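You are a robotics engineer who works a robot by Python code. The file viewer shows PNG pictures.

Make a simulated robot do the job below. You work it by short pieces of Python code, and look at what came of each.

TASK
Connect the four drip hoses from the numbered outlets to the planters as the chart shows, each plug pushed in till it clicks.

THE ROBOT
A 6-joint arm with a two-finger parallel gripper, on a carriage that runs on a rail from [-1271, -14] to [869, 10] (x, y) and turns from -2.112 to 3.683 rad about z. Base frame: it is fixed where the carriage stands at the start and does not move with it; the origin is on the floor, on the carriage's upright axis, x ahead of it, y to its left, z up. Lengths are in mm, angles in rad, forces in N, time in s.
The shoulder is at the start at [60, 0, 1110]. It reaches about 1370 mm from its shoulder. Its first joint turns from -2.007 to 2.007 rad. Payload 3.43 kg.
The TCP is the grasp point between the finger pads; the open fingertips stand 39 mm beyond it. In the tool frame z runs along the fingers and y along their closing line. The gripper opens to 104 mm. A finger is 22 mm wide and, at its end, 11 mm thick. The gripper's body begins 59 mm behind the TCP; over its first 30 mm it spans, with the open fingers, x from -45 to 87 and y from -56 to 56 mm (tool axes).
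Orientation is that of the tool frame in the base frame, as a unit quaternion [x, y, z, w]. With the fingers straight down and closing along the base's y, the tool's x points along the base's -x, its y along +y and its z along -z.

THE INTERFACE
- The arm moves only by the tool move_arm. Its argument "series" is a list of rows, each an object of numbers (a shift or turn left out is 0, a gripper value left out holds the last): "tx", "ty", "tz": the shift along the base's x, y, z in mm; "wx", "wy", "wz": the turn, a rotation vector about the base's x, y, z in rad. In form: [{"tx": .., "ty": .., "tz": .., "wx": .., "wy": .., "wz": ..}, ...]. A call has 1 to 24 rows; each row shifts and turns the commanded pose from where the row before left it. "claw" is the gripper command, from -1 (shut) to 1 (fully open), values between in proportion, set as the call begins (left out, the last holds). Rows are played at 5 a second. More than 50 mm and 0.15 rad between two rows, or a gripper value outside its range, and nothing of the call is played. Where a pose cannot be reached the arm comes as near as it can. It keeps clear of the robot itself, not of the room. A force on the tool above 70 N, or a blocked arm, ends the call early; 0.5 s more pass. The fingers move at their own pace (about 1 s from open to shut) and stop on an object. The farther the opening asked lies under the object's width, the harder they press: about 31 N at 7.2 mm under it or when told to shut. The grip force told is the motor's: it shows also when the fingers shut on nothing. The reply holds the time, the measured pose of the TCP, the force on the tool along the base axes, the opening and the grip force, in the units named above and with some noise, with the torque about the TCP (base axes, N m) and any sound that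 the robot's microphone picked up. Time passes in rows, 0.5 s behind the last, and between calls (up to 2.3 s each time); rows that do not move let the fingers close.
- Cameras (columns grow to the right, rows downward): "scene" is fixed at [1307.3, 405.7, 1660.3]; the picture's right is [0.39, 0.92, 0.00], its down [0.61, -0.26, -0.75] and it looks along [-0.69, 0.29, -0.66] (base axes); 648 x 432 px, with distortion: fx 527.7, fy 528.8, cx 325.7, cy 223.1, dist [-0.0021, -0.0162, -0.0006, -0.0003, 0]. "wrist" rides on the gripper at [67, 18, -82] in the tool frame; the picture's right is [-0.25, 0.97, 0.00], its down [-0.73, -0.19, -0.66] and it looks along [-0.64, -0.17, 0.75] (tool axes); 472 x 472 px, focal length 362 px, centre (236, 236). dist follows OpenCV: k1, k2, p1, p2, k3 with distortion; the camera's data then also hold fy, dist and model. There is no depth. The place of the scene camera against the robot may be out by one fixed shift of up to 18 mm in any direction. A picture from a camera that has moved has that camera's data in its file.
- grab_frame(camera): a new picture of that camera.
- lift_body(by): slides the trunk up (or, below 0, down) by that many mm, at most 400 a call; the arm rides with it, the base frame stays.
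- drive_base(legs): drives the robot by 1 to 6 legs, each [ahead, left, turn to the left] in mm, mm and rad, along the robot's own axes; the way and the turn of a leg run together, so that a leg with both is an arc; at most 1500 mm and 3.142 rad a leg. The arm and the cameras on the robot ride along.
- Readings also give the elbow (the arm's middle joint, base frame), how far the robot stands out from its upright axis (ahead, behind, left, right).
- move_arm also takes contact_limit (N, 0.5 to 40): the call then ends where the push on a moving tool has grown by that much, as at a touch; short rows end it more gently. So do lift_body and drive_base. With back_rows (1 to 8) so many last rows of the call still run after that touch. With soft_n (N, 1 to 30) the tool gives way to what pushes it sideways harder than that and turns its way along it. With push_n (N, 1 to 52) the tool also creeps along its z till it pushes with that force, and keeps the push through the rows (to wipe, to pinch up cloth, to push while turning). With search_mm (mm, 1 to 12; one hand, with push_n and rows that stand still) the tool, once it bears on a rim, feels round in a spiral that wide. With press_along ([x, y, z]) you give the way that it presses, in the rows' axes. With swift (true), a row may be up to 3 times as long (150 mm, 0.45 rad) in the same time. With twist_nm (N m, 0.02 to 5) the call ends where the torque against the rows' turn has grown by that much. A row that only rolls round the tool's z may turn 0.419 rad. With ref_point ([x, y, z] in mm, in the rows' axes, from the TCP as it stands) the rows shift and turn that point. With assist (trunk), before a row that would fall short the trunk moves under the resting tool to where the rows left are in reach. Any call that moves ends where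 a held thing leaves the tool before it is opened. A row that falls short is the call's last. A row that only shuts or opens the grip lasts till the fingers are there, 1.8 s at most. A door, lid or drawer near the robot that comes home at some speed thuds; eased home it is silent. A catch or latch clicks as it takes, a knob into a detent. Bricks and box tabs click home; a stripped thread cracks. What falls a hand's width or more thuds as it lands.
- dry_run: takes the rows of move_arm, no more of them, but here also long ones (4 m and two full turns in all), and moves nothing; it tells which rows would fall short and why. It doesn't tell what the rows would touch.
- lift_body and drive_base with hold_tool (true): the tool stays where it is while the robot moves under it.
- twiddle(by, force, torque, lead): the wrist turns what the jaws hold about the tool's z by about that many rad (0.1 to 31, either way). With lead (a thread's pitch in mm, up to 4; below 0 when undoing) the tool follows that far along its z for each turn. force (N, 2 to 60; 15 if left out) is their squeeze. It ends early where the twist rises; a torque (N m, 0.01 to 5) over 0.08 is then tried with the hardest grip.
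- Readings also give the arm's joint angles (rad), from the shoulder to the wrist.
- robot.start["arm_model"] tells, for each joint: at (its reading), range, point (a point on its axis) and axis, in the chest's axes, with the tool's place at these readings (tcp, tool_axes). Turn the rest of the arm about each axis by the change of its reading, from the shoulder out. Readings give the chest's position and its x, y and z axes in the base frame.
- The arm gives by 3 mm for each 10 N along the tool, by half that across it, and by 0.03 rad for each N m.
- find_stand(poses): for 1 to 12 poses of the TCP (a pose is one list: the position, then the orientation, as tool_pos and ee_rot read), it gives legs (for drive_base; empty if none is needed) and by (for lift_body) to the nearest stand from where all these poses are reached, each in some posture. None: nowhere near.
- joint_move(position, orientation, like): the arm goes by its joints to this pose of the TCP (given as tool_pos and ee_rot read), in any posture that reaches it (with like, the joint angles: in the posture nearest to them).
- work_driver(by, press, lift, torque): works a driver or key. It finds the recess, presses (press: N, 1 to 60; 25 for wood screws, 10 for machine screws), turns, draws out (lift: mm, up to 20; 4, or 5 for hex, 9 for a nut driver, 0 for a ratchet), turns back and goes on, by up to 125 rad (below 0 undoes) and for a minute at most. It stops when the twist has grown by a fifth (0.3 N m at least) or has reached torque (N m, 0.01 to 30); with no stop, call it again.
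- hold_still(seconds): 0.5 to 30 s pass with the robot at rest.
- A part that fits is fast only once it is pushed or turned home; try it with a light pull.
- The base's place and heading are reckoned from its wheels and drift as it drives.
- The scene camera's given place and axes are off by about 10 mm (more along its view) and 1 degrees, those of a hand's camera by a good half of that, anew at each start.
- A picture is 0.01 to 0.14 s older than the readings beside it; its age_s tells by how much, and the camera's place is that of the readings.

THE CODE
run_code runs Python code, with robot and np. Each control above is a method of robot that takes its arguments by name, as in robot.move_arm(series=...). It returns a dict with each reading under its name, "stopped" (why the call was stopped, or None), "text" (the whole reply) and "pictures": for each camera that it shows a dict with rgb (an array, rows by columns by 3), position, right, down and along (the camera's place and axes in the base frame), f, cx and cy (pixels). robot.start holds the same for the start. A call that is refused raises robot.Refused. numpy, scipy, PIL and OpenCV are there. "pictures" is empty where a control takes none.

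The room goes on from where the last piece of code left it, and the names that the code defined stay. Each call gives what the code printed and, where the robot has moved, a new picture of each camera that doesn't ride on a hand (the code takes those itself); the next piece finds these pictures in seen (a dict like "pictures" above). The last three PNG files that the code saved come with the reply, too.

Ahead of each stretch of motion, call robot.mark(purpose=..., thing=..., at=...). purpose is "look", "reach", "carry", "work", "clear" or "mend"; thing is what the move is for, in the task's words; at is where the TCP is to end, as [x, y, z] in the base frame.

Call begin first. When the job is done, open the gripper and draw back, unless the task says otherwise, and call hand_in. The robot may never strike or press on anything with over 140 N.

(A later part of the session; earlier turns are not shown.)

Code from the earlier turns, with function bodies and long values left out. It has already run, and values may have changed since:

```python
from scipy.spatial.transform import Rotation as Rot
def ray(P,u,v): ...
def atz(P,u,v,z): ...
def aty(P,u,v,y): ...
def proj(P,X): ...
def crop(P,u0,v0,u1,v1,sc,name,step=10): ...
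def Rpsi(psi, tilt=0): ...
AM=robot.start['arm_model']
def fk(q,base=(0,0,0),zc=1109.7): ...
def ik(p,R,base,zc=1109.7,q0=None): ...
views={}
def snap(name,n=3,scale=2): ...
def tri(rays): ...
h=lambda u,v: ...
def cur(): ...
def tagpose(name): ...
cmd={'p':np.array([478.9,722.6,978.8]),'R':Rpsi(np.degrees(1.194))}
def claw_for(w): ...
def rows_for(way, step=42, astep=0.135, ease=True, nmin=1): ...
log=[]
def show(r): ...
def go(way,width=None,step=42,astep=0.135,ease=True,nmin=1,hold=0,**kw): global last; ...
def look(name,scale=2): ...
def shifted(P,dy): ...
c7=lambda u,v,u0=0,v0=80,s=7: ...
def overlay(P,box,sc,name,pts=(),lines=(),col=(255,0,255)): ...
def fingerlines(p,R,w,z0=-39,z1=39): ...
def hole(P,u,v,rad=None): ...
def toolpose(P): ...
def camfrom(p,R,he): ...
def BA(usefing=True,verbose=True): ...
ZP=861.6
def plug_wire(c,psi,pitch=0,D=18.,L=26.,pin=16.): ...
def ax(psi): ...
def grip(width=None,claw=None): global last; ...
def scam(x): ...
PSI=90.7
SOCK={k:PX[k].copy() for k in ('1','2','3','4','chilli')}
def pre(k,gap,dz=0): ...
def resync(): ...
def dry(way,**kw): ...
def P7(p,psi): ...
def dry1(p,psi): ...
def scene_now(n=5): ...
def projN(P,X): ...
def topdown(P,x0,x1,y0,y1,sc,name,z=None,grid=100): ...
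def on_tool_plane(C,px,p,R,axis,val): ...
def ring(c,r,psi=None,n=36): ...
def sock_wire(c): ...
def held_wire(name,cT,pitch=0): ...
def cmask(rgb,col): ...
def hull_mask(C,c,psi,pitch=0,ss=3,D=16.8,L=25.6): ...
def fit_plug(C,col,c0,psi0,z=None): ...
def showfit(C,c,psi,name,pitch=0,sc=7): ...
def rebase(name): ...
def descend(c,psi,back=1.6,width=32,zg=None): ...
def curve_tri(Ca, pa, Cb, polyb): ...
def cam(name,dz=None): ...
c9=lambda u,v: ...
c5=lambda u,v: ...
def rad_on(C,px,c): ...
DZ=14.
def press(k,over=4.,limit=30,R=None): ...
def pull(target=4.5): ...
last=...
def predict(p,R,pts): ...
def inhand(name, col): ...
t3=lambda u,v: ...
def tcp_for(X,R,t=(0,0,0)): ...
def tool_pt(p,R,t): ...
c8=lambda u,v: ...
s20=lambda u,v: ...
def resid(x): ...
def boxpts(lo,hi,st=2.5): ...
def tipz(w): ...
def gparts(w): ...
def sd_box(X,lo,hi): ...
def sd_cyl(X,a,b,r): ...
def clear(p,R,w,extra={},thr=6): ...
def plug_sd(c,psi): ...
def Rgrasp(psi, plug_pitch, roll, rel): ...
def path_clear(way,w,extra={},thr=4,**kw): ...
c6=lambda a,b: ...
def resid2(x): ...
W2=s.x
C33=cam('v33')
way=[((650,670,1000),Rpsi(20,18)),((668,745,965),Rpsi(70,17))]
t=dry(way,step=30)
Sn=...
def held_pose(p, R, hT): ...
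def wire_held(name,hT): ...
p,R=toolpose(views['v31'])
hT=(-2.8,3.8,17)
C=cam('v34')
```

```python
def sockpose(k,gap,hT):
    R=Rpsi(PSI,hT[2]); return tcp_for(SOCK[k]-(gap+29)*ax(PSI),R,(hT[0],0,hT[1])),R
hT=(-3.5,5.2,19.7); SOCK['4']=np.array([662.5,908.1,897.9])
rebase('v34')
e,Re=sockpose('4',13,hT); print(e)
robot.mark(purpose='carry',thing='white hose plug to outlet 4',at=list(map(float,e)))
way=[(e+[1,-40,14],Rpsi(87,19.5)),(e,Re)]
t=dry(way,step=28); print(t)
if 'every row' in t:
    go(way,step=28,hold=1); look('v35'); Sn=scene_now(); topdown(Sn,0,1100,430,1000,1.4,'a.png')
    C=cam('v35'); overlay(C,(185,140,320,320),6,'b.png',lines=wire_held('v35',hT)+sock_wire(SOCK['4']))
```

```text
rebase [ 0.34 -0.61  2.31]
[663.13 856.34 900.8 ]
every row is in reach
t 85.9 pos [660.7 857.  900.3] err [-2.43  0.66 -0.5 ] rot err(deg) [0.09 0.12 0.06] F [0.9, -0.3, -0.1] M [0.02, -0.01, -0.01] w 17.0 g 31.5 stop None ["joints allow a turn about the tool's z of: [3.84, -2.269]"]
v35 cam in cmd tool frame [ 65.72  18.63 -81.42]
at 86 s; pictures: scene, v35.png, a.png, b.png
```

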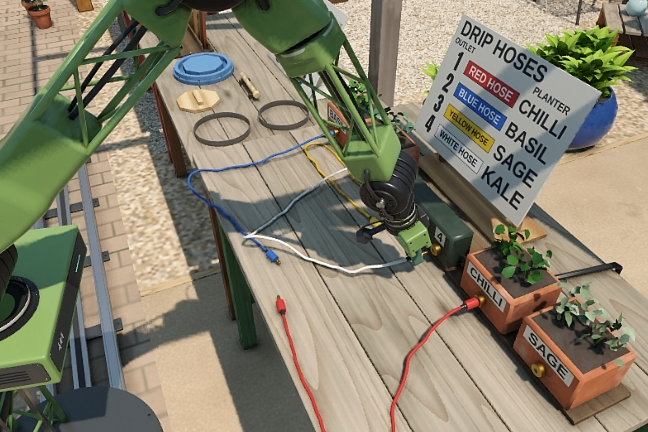

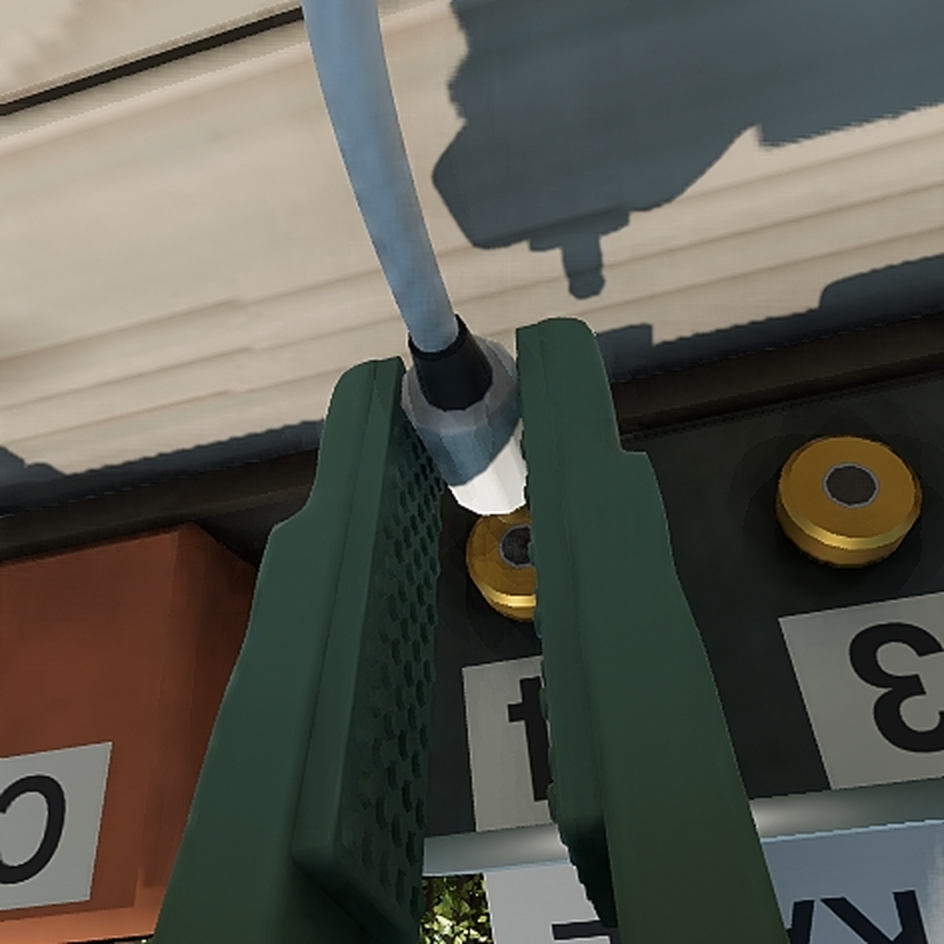

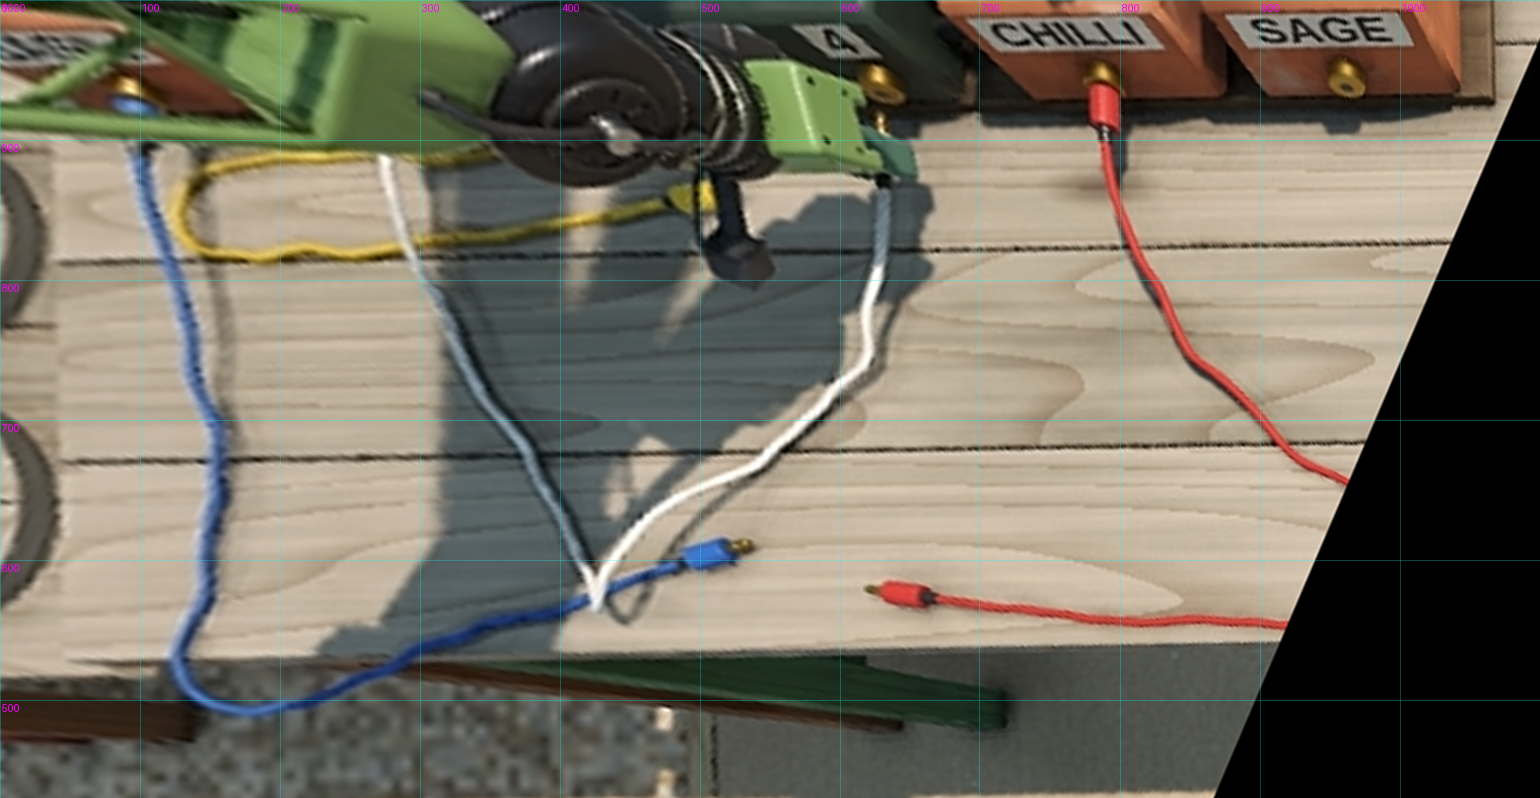

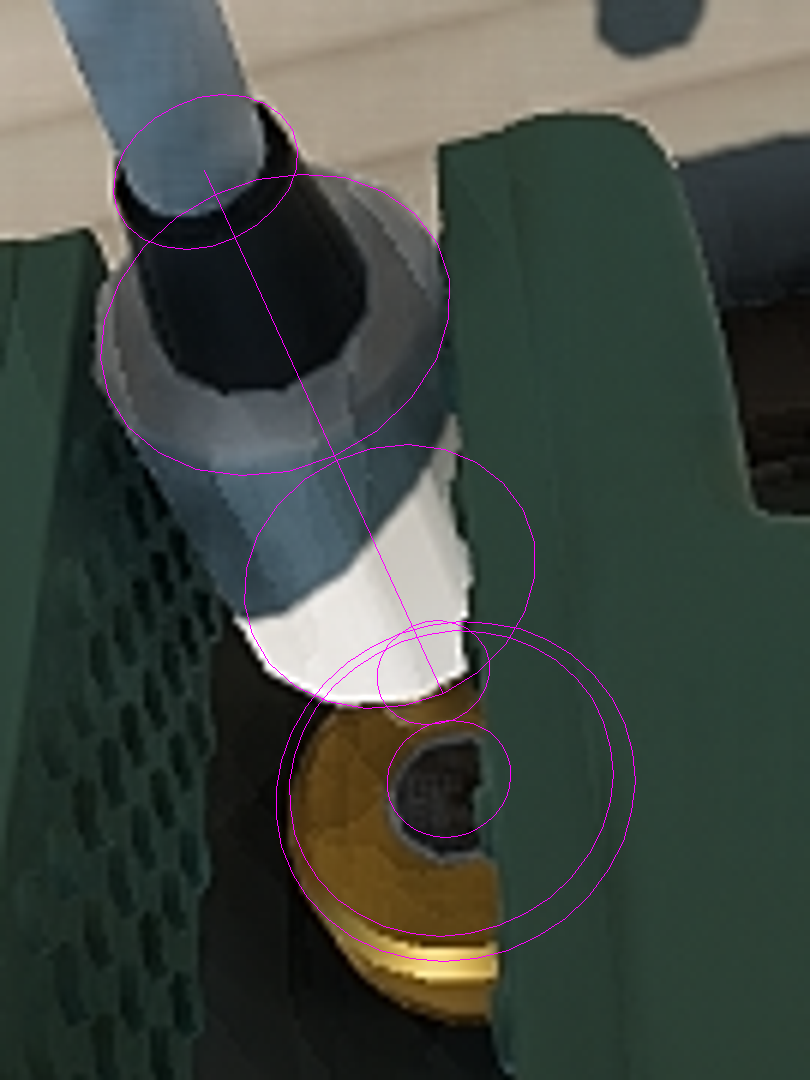

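```python
rebase('v35'); SOCK['4']=np.array([662.4,908.1,898.4])
q=hole(views['v35'],*h(852,484)); print('outlet 3',aty(cam('v35'),*q,906.8))
robot.mark(purpose='work',thing='white hose plug into outlet 4',at=list(map(float,sockpose('4',-16,hT)[0])))
go([sockpose('4',3,hT),sockpose('4',-9,hT)],step=4,ease=False,contact_limit=12,hold=3)
if last['stopped'] is None:
    go([sockpose('4',-19.5,hT)],step=3,ease=False,hold=2)
look('v36');
```

```text
rebase [-1.92  1.08 -0.26]
hole fail 425.5 241.5
outlet 3 [599.72 906.8  899.5 ]
t 87.8 pos [662.5 877.3 901. ] err [-0.26 -1.03 -0.3 ] rot err(deg) [-0.15  0.46  0.45] F [-6.5, -3.5, -1.0] M [-0.05, 0.05, 0.2] w 17.0 g 30.9 stop None ['mean force: [-5.83, -2.87, -0.13]', "joints allow a turn about the tool's z of: [3.665, -2.269]"]
t 89.1 pos [662.8 885.2 901.1] err [ 0.16 -3.63 -0.2 ] rot err(deg) [-0.09  0.39  0.35] F [-5.0, -8.3, 1.8] M [-0.06, 0.09, 0.11] w 17.0 g 31.1 stop None ['mean force: [-4.42, -9.16, 2.09]', "joints allow a turn about the tool's z of: [3.665, -2.269]", 'heard: snap']
v36 cam in cmd tool frame [ 70.84  16.2  -84.11]
at 89 s; pictures: scene, v36.png
```

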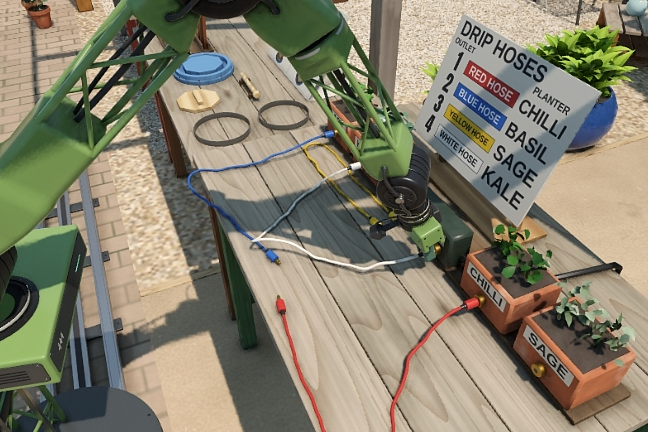

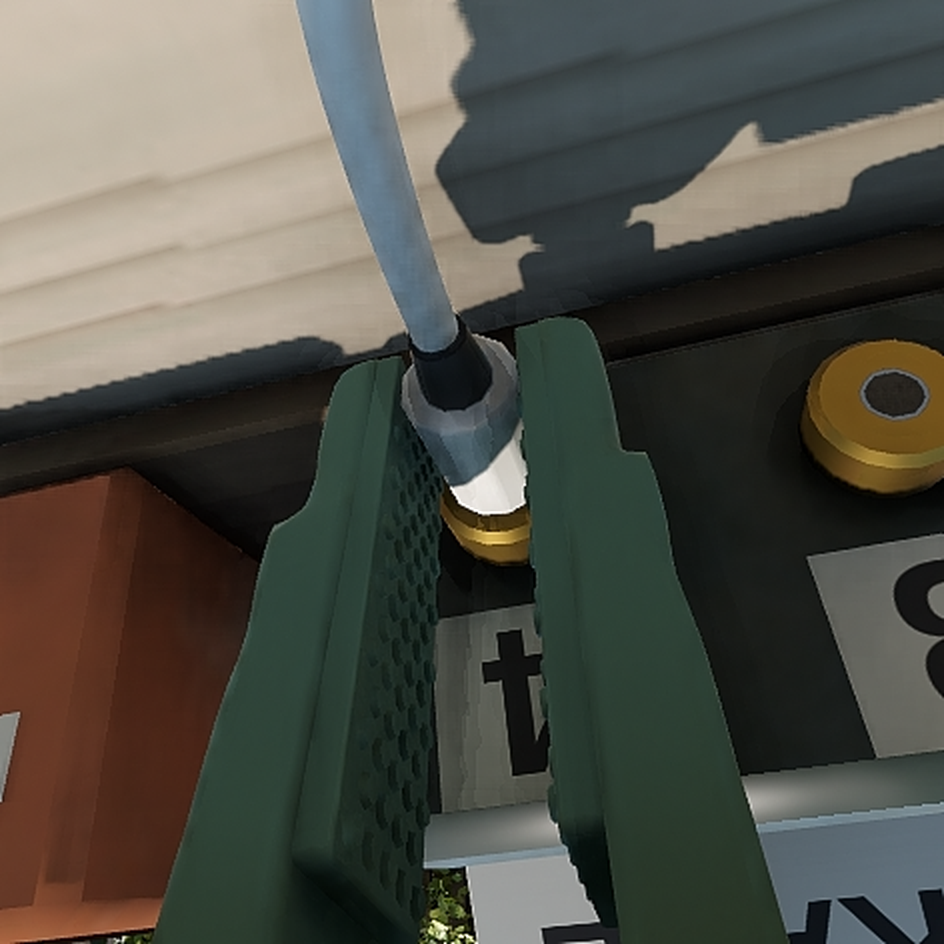

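```python
robot.mark(purpose='work',thing='white hose plug in outlet 4, light pull',at=[662.6,884,901.2])
f=pull(4.5)
Y2=np.array([502.2,909.0,ZP]); RL=Rpsi(94,28); gL=tcp_for(Y2,RL,(-5,0,15.6)); hovL=gL-42*RL.apply([0,0,1])
EX={'y1':plug_sd((501.3,858.8,ZP),10),'w2':plug_sd(SOCK['4']-13*ax(PSI),PSI),'board':lambda X:sd_box(X,(50,917.5,853),(1060,1050,873))}
print(gL,hovL,clear(gL,RL,33,EX))
p0=cmd['p'].copy()
way=[(p0-34*cmd['R'].apply([0,0,1]),cmd['R']),((580,850,940),Rpsi(92,24)),(hovL,RL)]
pc=path_clear(way,33,EX,thr=3); t=dry(way); print(pc,t)
if f>1.5 and not pc and 'every row' in t:
    robot.mark(purpose='clear',thing='white hose plug in outlet 4',at=list(map(float,way[0][0])))
    grip(width=33)
    robot.mark(purpose='mend',thing='yellow hose plug, draw it off the board',at=list(map(float,hovL)))
    go(way,step=32,hold=1); look('v37'); C=cam('v37')
    u,v=proj(C,Y2); overlay(C,(int(u-90),int(v-60),int(u+90),int(v+70)),7,'a.png',lines=plug_wire(Y2,4,D=16.6,L=25)); print(int(u-90),int(v-60))
    Sn=scene_now(); topdown(Sn,0,1100,430,1000,1.4,'b.png')
```

```text
t 90.0 pos [662.8 885.  900.8] err [ 0.11  0.54 -0.5 ] rot err(deg) [0.25 0.22 0.41] F [-4.1, 5.5, 2.1] M [0.11, 0.12, 0.15] w 17.0 g 31.0 stop None ['mean force: [-4.25, 5.76, 2.04]', "joints allow a turn about the tool's z of: [3.665, -2.269]"]
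[503.48 890.73 871.39] [504.85 871.06 908.47] {'fingerL-table': 4.3, 'fingerL-block': 5.9, 'fingerL-ring1': 4.1, 'fingerR-table': 4.3, 'fingerR-block': 2.8, 'fingerR-ring2': 2.7, 'fingerR-board': 3.1}
[] every row is in reach
t 91.0 pos [663.1 884.9 900.9] err [ 0.41  0.44 -0.4 ] rot err(deg) [0.25 0.22 0.41] F [-1.1, -0.3, 0.1] M [-0.03, 0.0, 0.01] w 32.2 g 0.1 stop None ['mean force: [-0.64, 0.05, 0.03]', "joints allow a turn about the tool's z of: [3.665, -2.269]"]
t 93.9 pos [506.8 867.9 908.2] err [ 1.95 -3.16 -0.27] rot err(deg) [-0.09  0.08  0.03] F [0.2, -0.4, 0.8] M [0.01, -0.01, -0.01] w 32.2 g 0.0 stop None ["joints allow a turn about the tool's z of: [5.585, -0.524]"]
v37 cam in cmd tool frame [ 69.39  15.52 -84.27]
155 84
at 94 s; pictures: scene, v37.png, a.png, b.png
```

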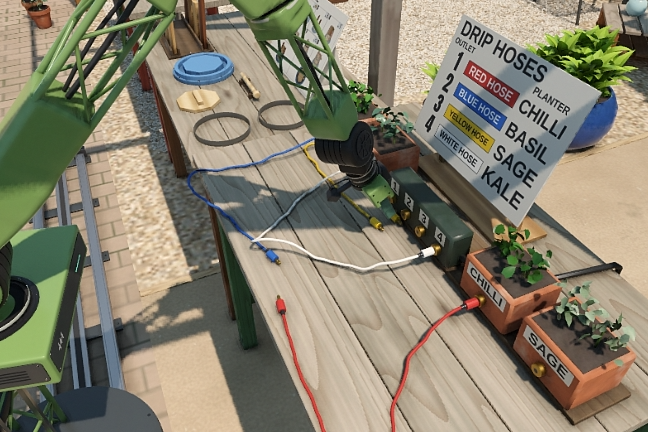

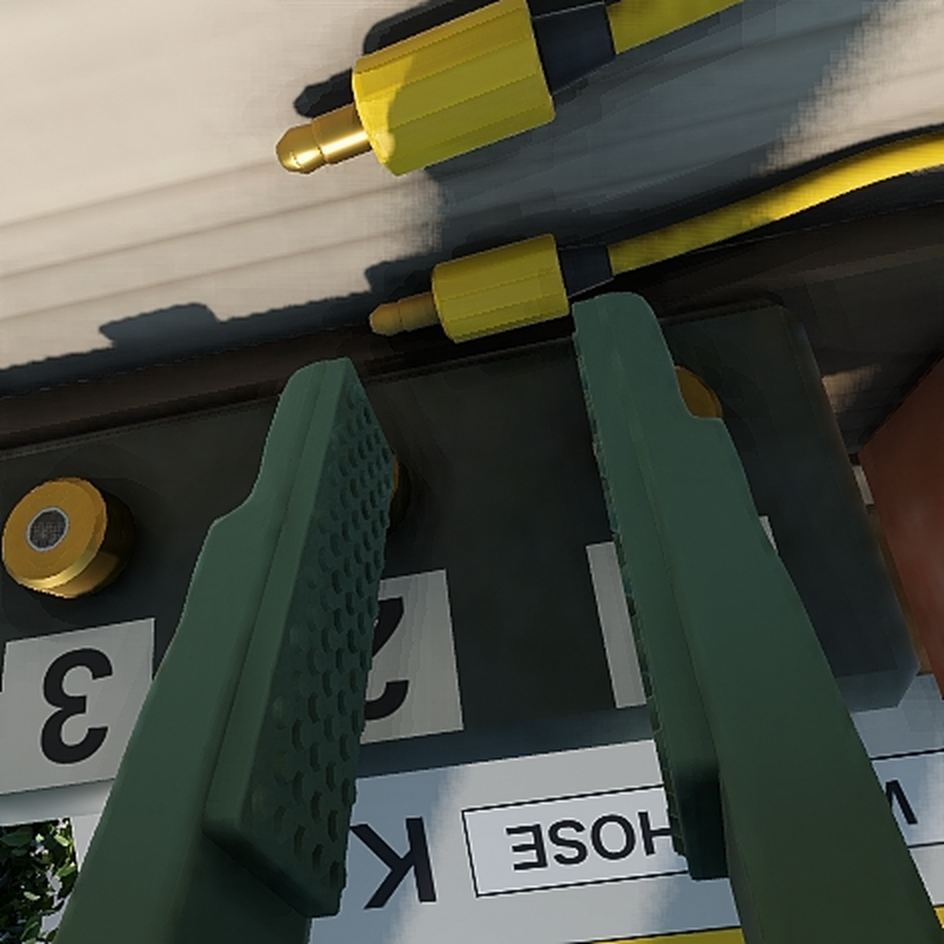

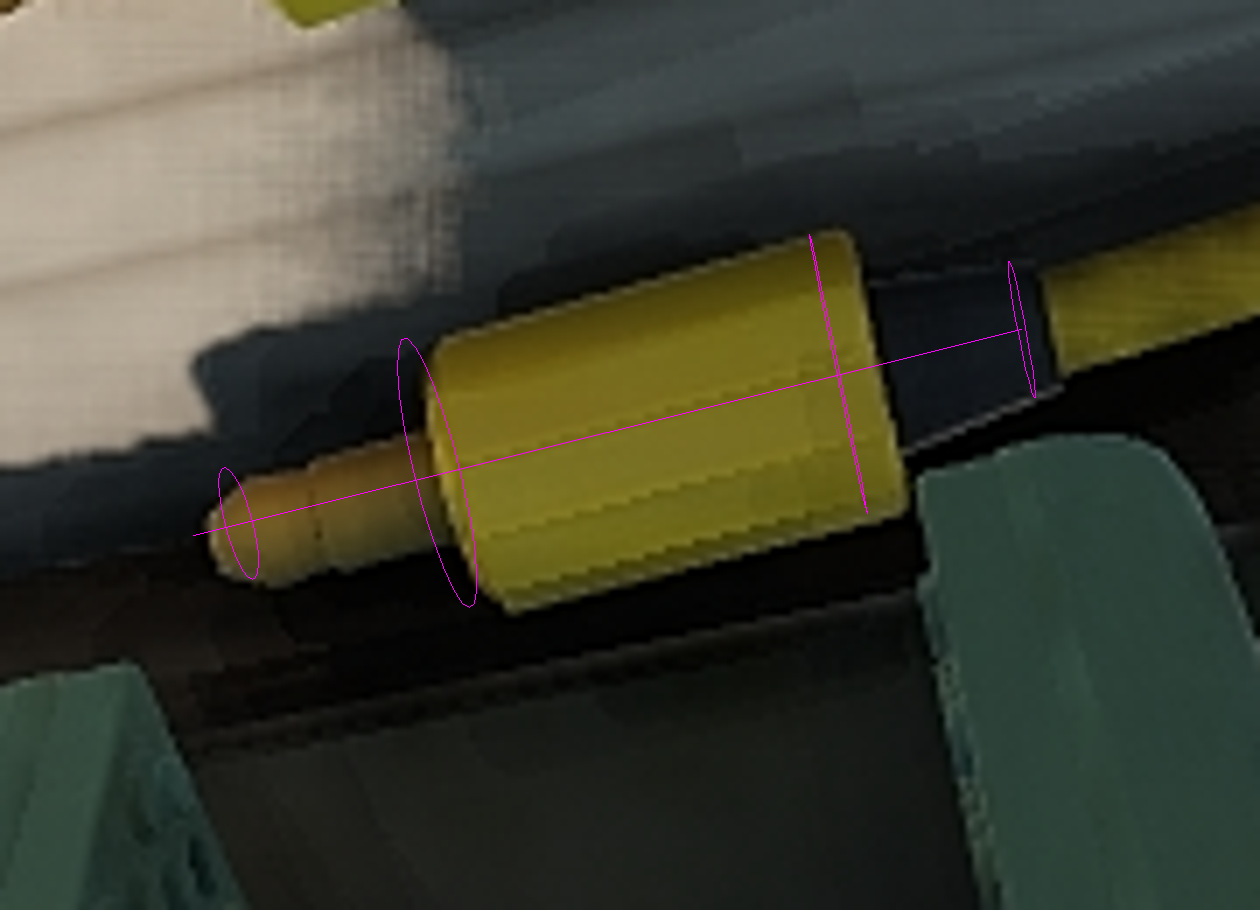

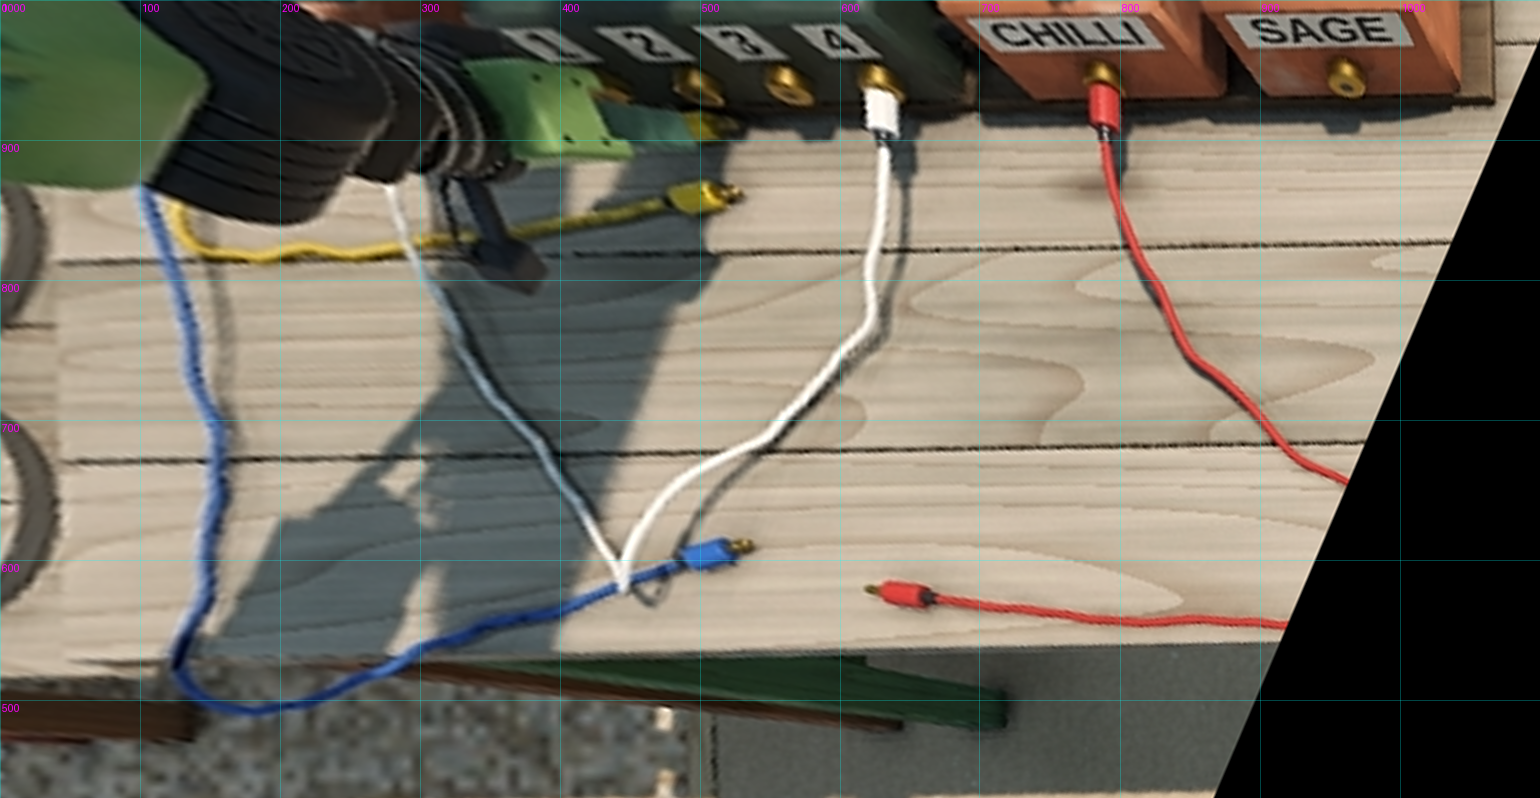

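```python
print(last['joint angles'],last['chest position'],last['robot x, y, heading'])
for r in log[-4:]: print(r['joint angles'])
C37=cam('v37'); c7b=lambda a,b:(155+a/7-.5,84+b/7-.5)
A=atz(C37,*c7b(882,372),ZP); B=atz(C37,*c7b(470,478),ZP); print(A,B,(A+B)/2,np.linalg.norm(A-B),np.degrees(np.arctan2(*(B-A)[[1,0]])))
A1=atz(C37,*h(541,58),ZP); B1=atz(C37,*h(378,113),ZP); print('y1',(A1+B1)/2,np.degrees(np.arctan2(*(B1-A1)[[1,0]])))
print('hose',[atz(C37,*h(*p),z) for p,z in [((612,262),861),((750,212),859),((850,172),858),((940,152),857)]])
def base_now(): return (last['chest position'][0],last['chest position'][1],last['robot x, y, heading'][2]),last['chest position'][2]
def jpath(way,**kw):
    rows=rows_for(way,**kw); p=cmd['p'].copy(); R=cmd['R']; q=np.array(last['joint angles'])[[0,1,3,4,5,6]]; b,zc=base_now()
    for r in rows:
        for k in range(3):
            p=p+np.array([r['tx'],r['ty'],r['tz']])/3; R=Rot.from_rotvec(np.array([r['wx'],r['wy'],r['wz']])/3)*R
            q,err=ik(p,R,b,zc,q0=np.clip(q,[AM['range'][i][0]+1e-3 for i in (0,1,3,4,5,6)],[AM['range'][i][1]-1e-3 for i in (0,1,3,4,5,6)]))
        print(p,q,round(err,1))
jpath([(gL,RL),(gL+[0,-50,3],RL),(gL+[0,-95,3],RL)],step=20)
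```

```text
[-0.161, 0.696, 0.0, 2.033, 2.468, 0.094, -2.576] [465.6, 5.6, 1000.6] [462.7, 1.2, 1.359]
[0.033, 0.745, 0.0, 1.869, 0.44, 0.22, -0.675]
[0.033, 0.744, 0.0, 1.874, 0.468, 0.208, -0.705]
[0.033, 0.744, 0.0, 1.874, 0.471, 0.209, -0.71]
[-0.161, 0.696, 0.0, 2.033, 2.468, 0.094, -2.576]
[487.14 908.7  861.6 ] [512.9 910.9 861.6] [500.02 909.8  861.6 ] 25.853906811023304 4.8716338348915915
y1 [500.31 858.15 861.6 ] 6.303678437852268
hose [array([476.53, 908.84, 861.  ]), array([448.57, 904.53, 859.  ]), array([430.28, 900.08, 858.  ]), array([412.98, 901.04, 857.  ])]
[504.34 881.05 894.59] [-0.17  0.72  2.01  2.52  0.09 -2.62] 0.0
[503.62 889.69 875.3 ] [-0.17  0.75  1.99  2.61  0.11 -2.72] 0.0
[503.48 888.42 871.59] [-0.17  0.76  2.    2.65  0.11 -2.75] 0.0
[503.48 868.84 873.11] [-0.17  0.74  2.04  2.74  0.14 -2.85] 0.0
[503.48 843.88 874.36] [-0.16  0.72  2.1   2.83  0.18 -2.93] 0.0
[503.48 824.14 874.39] [-0.16  0.71  2.14  2.86  0.21 -2.97] 0.4
[503.48 804.55 874.39] [-0.16  0.7   2.19  2.86  0.24 -2.98] 2.4
[503.48 795.73 874.39] [-0.16  0.7   2.2   2.86  0.25 -2.98] 3.2
at 94 s; pictures: none, as the robot has not moved
```

```python
b,zc=base_now()
tests=[(gL,RL),(gL+[0,-95,3],Rpsi(94,20)),((981,890,900),Rpsi(PSI,12)),((981,850,960),Rpsi(PSI,12)),((476,890,900),Rpsi(PSI,0)),((510,604,866),Rpsi(18)),((650,575,866),Rpsi(175)),((650,575,930),Rpsi(175)),((510,604,950),Rpsi(18)),((620,780,866),Rpsi(0,12))]
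for z in (880,830,780):
    print(z)
    for p,R in tests: print('  ',np.array(p),*ik(np.array(p,float),R,b,z))
```

```text
880
   [503.48 890.73 871.39] [-0.17  0.61  1.95  0.5   0.11 -0.59] 5.40922047286842e-12
   [503.48 795.73 874.39] [-0.17  0.53  2.09  0.22  0.18 -0.33] 8.098260436652331e-13
   [981 890 900] [ 0.36  0.79  1.38  0.16  0.8  -0.69] 2.8709386266024943e-13
   [981 850 960] [ 0.38  0.7   1.43  0.16  0.84 -0.71] 5.048492012235327e-13
   [476 890 900] [-0.21  0.66  1.67  0.    0.81 -0.01] 2.887450904931378e-13
   [510 604 866] [-0.15  0.42  2.34  0.    0.38  1.2 ] 3.9087221794795454e-13
   [650 575 866] [ 0.11  0.42  2.34  0.    0.38 -1.81] 2.1735473836753236e-14
   [650 575 930] [ 0.11  0.33  2.28  0.    0.53 -1.81] 2.975047603215135e-13
   [510 604 950] [-0.15  0.3   2.26  0.    0.58  1.2 ] 3.678837051837812e-13
   [620 780 866] [-0.08  0.59  1.95 -0.37  0.61  1.74] 2.924769416840252e-13
830
   [503.48 890.73 871.39] [-0.17  0.56  1.91  0.28  0.19 -0.38] 2.6402370756407495e-12
   [503.48 795.73 874.39] [-0.17  0.47  2.05  0.15  0.27 -0.25] 1.4310950581133368e-12
   [981 890 900] [ 0.36  0.76  1.34  0.15  0.88 -0.67] 7.048092226012917e-13
   [981 850 960] [ 0.38  0.67  1.38  0.15  0.92 -0.69] 6.984494855523724e-13
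   [476 890 900] [-0.21  0.62  1.63  0.    0.9  -0.01] 3.6019391497808023e-13
   [510 604 866] [-0.15  0.35  2.29  0.    0.5   1.2 ] 1.0975543668118389e-12
   [650 575 866] [ 0.11  0.35  2.3   0.    0.5  -1.81] 1.7176325194177625e-13
   [650 575 930] [ 0.11  0.26  2.23  0.    0.65 -1.81] 3.960888336891423e-14
   [510 604 950] [-0.15  0.24  2.21  0.    0.69  1.2 ] 1.7072996748607297e-13
   [620 780 866] [-0.08  0.54  1.91 -0.33  0.69  1.69] 1.8047994293101321e-13
780
   [503.48 890.73 871.39] [-0.17  0.51  1.87  0.19  0.28 -0.29] 2.5826143121210203e-13
   [503.48 795.73 874.39] [-0.17  0.42  2.01  0.11  0.37 -0.21] 1.4632934581539913e-12
   [981 890 900] [ 0.36  0.73  1.28  0.14  0.96 -0.66] 2.6027548425169455e-13
   [981 850 960] [ 0.38  0.65  1.32  0.14  1.01 -0.67] 4.018988127974851e-13
   [476 890 900] [-0.21  0.58  1.58  0.    0.98 -0.01] 3.257885899875041e-13
   [510 604 866] [-0.15  0.28  2.24  0.    0.61  1.2 ] 1.8733827495918393e-13
   [650 575 866] [ 0.11  0.28  2.25  0.    0.61 -1.81] 5.030315977732875e-14
   [650 575 930] [ 0.11  0.21  2.17  0.    0.76 -1.81] 2.6333714892207914e-13
   [510 604 950] [-0.15  0.19  2.14  0.    0.81  1.2 ] 1.352882779049601e-13
   [620 780 866] [-0.08  0.49  1.87 -0.3   0.78  1.65] 2.7090159057613333e-13
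at 94 s; pictures: none, as the robot has not moved
```

```python
robot.mark(purpose='mend',thing='yellow hose plug, draw it off the board',at=list(map(float,cur()[0])))
last=robot.lift_body(by=-190,hold_tool=True,contact_limit=15); show(last); print(last['joint angles'],last['chest position'])
look('v38'); C=cam('v38'); Y2=np.array([500.1,909.6,ZP])
u,v=proj(C,Y2); overlay(C,(int(u-90),int(v-60),int(u+90),int(v+70)),7,'a.png',lines=plug_wire(Y2,4.5,D=16.6,L=26)); print(int(u-90),int(v-60))
```

```text
t 96.5 pos [507.6 869.5 908.5] err [ 2.75 -1.56  0.03] rot err(deg) [0.09 0.06 0.11] F [-0.2, -0.6, -1.2] M [0.03, 0.06, 0.0] w 32.2 g 0.1 stop None ['out of reach, approached as far as the arm can: row 1']
[-0.161, 0.653, 0.0, 2.019, 1.847, 0.061, -1.955] [465.1, 4.4, 965.3]
v38 cam in cmd tool frame [ 70.98  15.77 -82.73]
161 84
at 97 s; pictures: scene, v38.png, a.png
```

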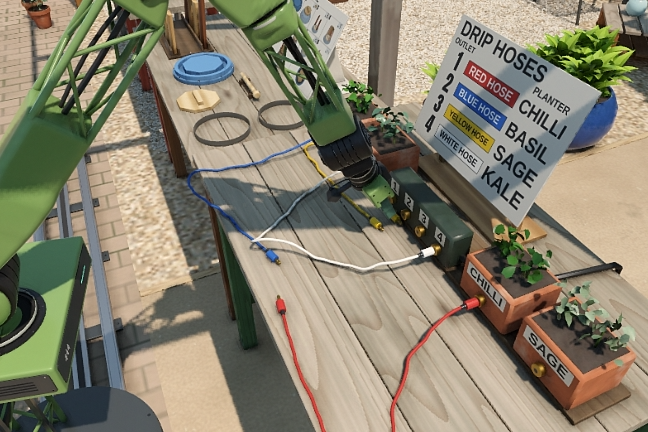

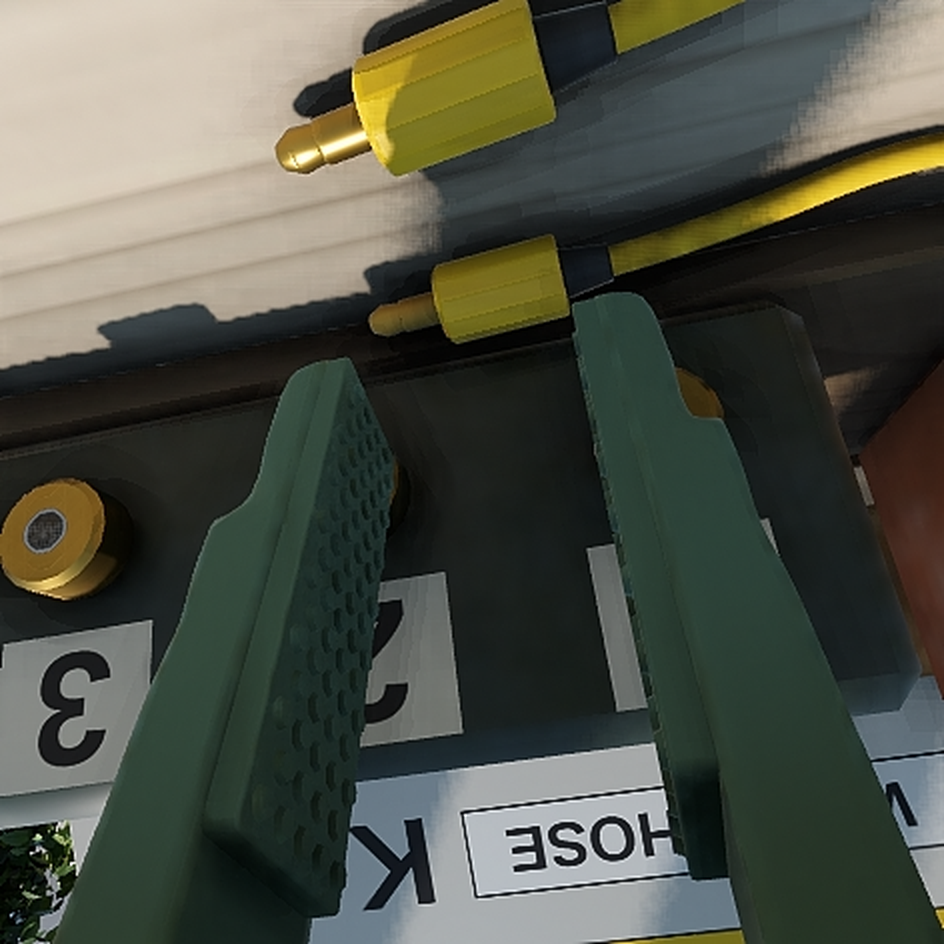

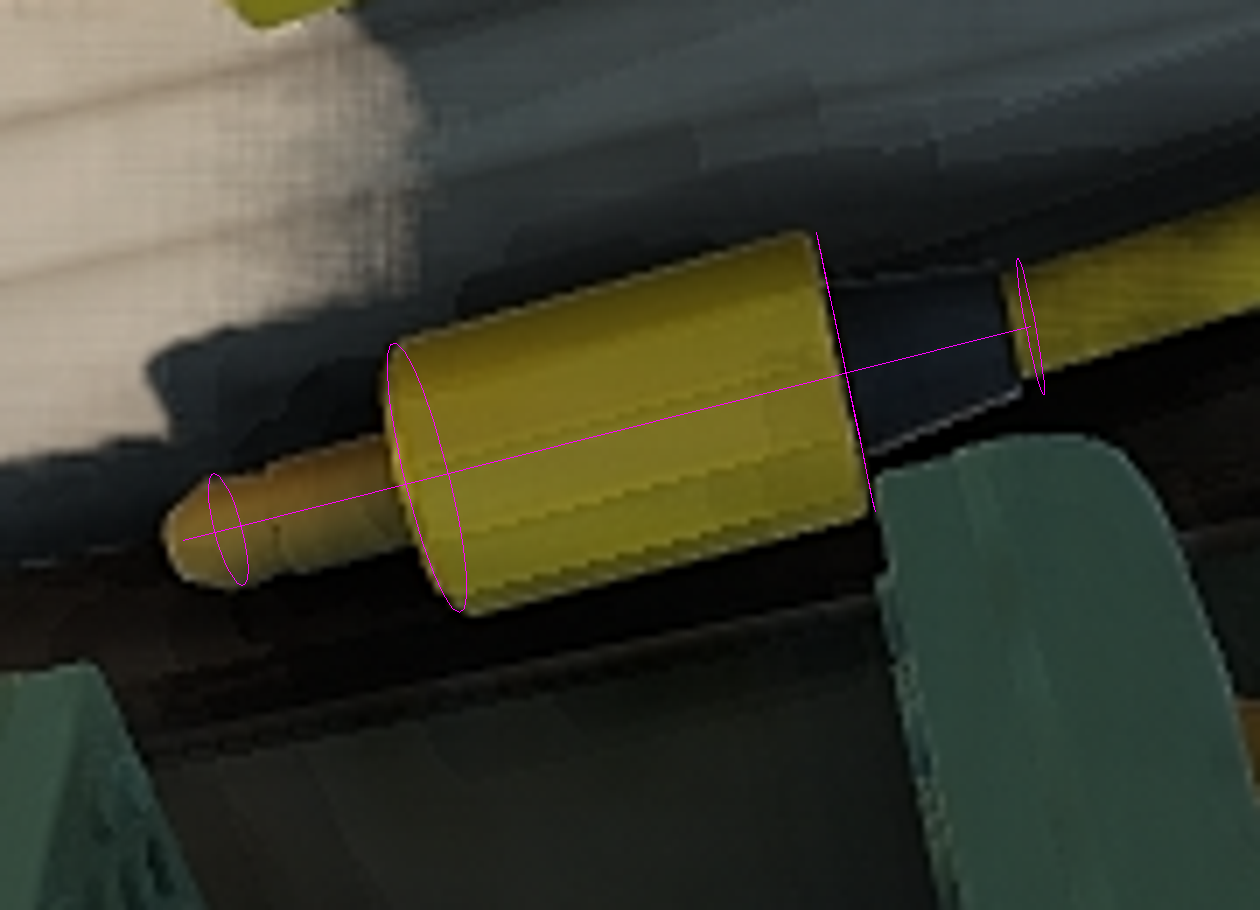

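```python
for by in (-25,-30,-100):
    last=robot.lift_body(by=by,hold_tool=True,contact_limit=15); show(last); print(last['joint angles'],last['chest position'])
    if last['stopped'] or np.linalg.norm(np.array(last['tool_pos'])-hovL)>8: break
look('v39'); C=cam('v39')
u,v=proj(C,Y2); overlay(C,(int(u-90),int(v-60),int(u+90),int(v+70)),7,'a.png',lines=plug_wire(Y2,4.5,D=16.6,L=26)); print(int(u-90),int(v-60))
```

```text
t 98.8 pos [507.  868.2 909.2] err [ 2.15 -2.86  0.73] rot err(deg) [0.09 0.06 0.11] F [-0.1, -1.0, -0.3] M [0.0, 0.0, 0.02] w 32.2 g 0.2 stop None []
[-0.161, 0.62, 0.0, 2.007, 1.133, 0.065, -1.239] [464.7, 4.0, 941.5]
t 101.2 pos [507.  868.3 909.4] err [ 2.15 -2.76  0.93] rot err(deg) [0.09 0.06 0.11] F [-0.2, -0.3, 0.0] M [0.01, 0.01, -0.02] w 32.2 g 0.0 stop None []
[-0.161, 0.583, 0.0, 1.991, 0.632, 0.099, -0.738] [464.8, 5.4, 911.3]
t 107.9 pos [507.  868.4 908.8] err [ 2.15 -2.66  0.33] rot err(deg) [0.09 0.06 0.11] F [-0.8, -0.2, -0.2] M [0.01, -0.03, 0.01] w 32.2 g 0.1 stop None []
[-0.161, 0.478, 0.0, 1.916, 0.223, 0.267, -0.323] [465.9, 3.8, 813.1]
v39 cam in cmd tool frame [ 70.75  15.77 -82.95]
160 84
at 108 s; pictures: scene, v39.png, a.png
```

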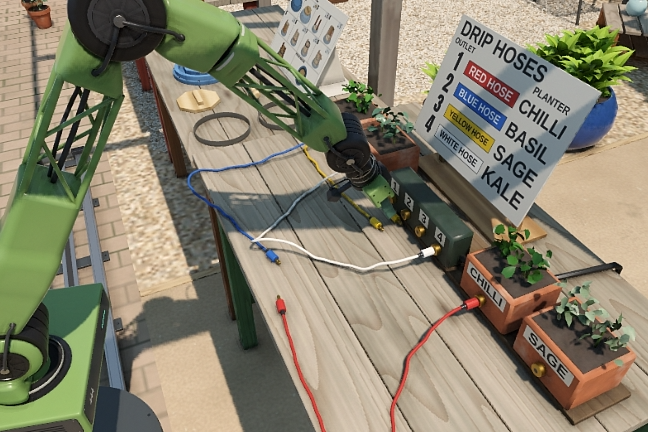

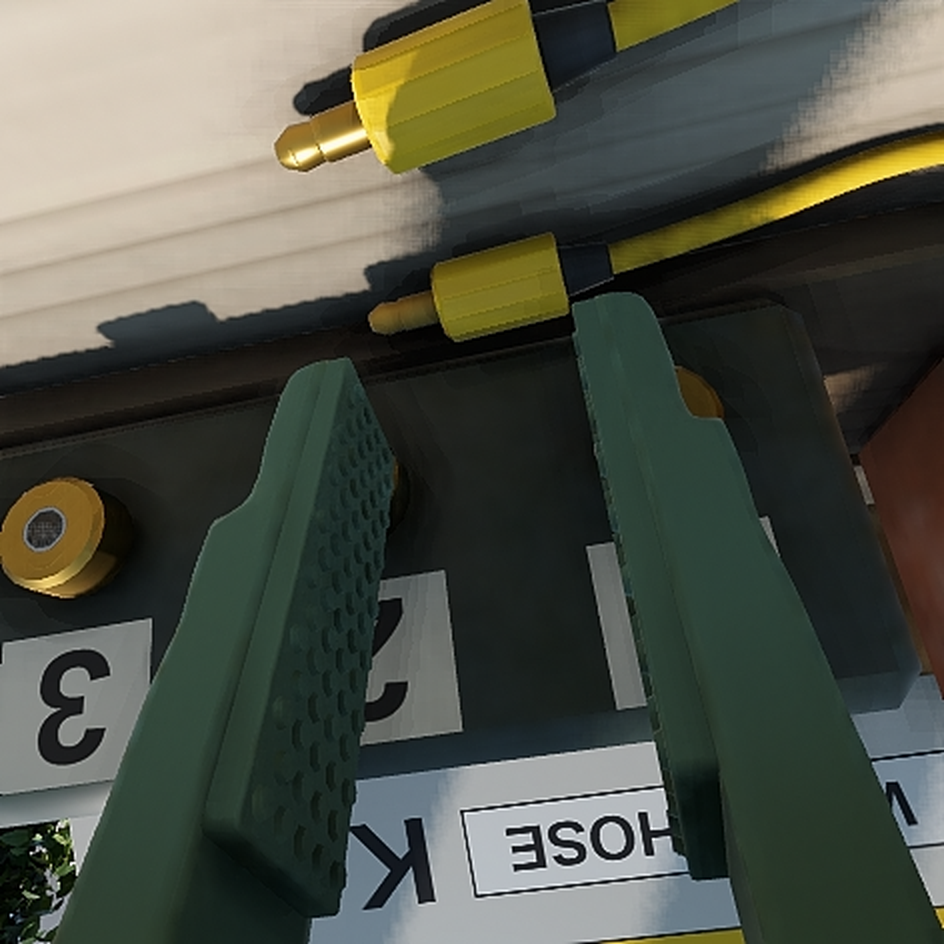

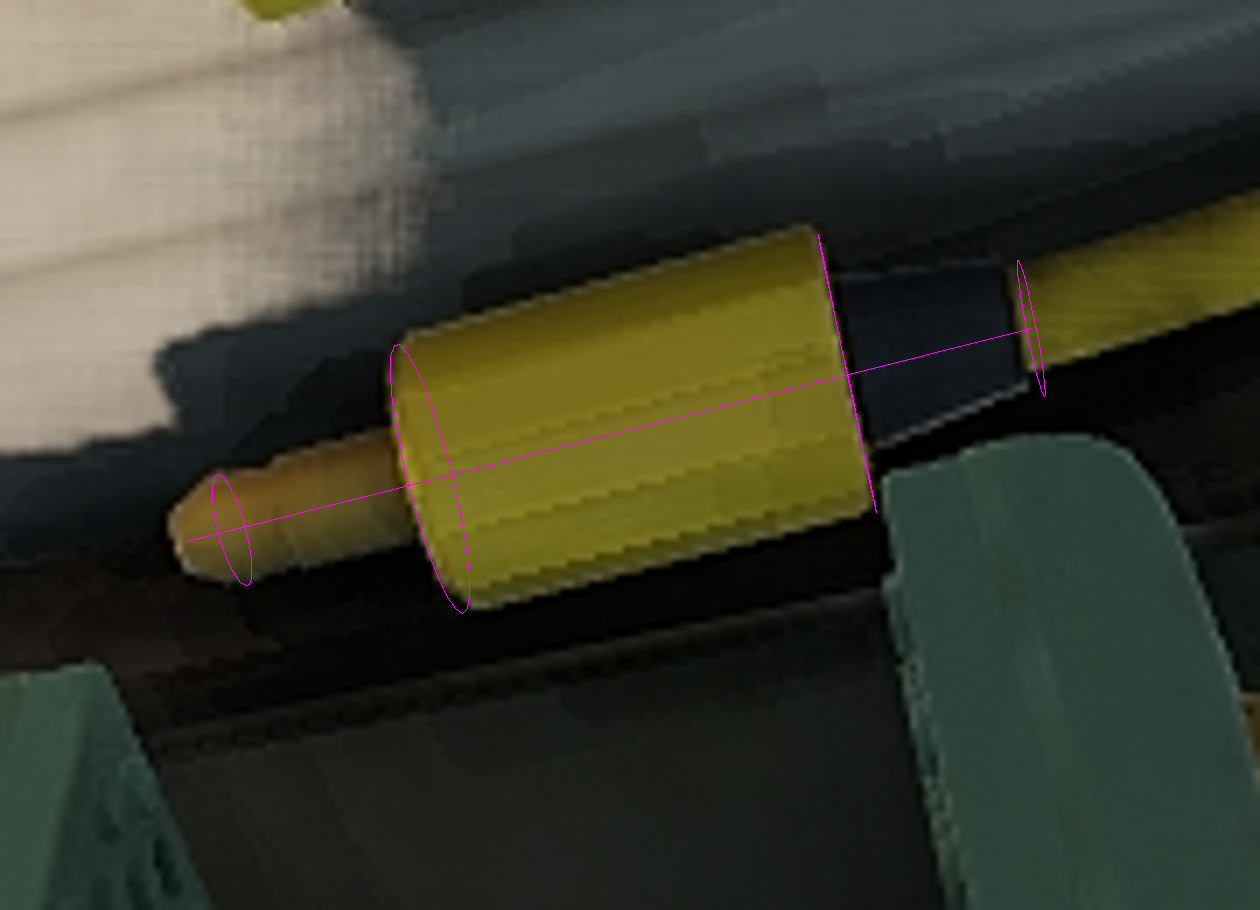

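```python
cmd['p']=np.mean([toolpose(views[n])[0] for n in ('v37','v38','v39')],0); print(cmd['p'])
Y2=np.array([500.2,909.2,ZP]); RL=Rpsi(94.5,28); gL=tcp_for(Y2,RL,(-5,0,15.6)); print(gL,clear(gL,RL,32.2,EX))
robot.mark(purpose='reach',thing='yellow hose plug',at=list(map(float,gL)))
go([(gL-22*RL.apply([0,0,1]),RL),(gL-5*RL.apply([0,0,1]),RL),(gL,RL)],step=5,contact_limit=9,hold=2); look('v40');
```

```text
[506.98 868.11 908.29]
[501.64 890.95 871.39] {'fingerL-table': 4.4, 'fingerL-block': 5.8, 'fingerL-ring1': 4.0, 'fingerR-table': 4.4, 'fingerR-block': 2.5, 'fingerR-ring2': 3.3, 'fingerR-board': 2.8}
t 110.5 pos [501.9 890.6 873.2] err [ 0.26 -0.35  1.81] rot err(deg) [ 0.34  0.25 -0.1 ] F [0.7, -0.6, 6.1] M [0.07, 0.06, -0.01] w 32.1 g 0.1 stop None ['mean force: [0.44, -0.62, 6.64]', "joints allow a turn about the tool's z of: [3.316, -2.618]"]
v40 cam in cmd tool frame [ 66.33  16.15 -83.31]
at 111 s; pictures: scene, v40.png
```

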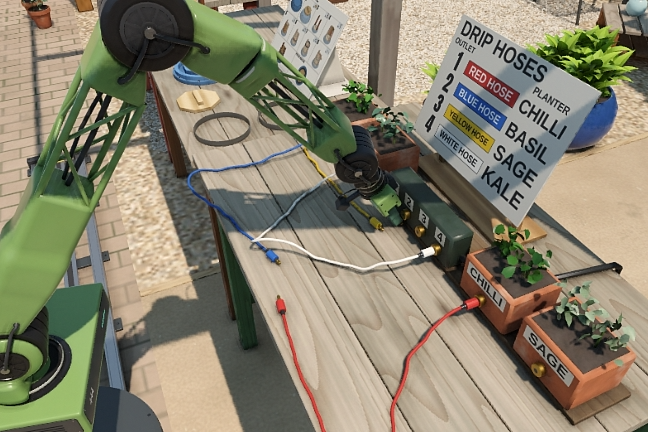

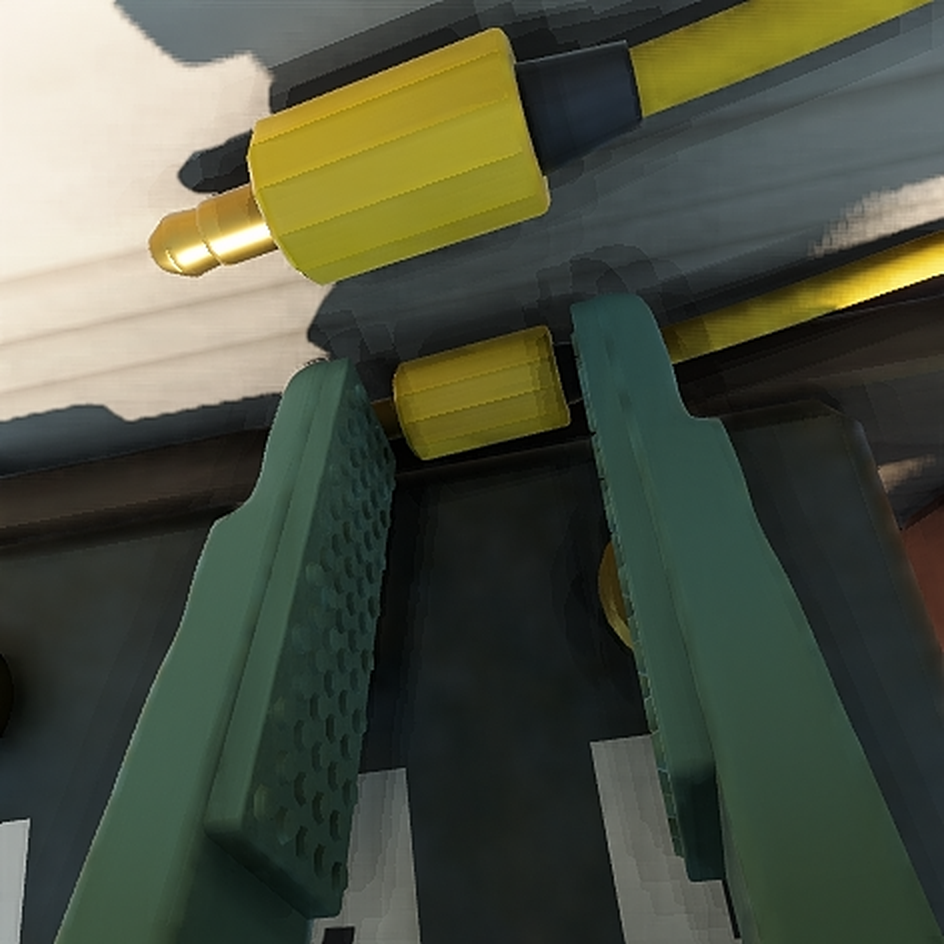

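```python
grip(width=22); look('v41');
```

```text
t 111.5 pos [500.7 892.  872.3] err [-0.94  1.05  0.91] rot err(deg) [0.34 0.21 0.06] F [-0.6, 0.7, 5.0] M [0.17, 0.05, -0.01] w 26.1 g 11.9 stop None ['mean force: [-0.5, -0.7, 5.57]', "joints allow a turn about the tool's z of: [3.316, -2.618]"]
v41 cam in cmd tool frame [ 65.95  17.49 -82.31]
at 112 s; pictures: scene, v41.png
```

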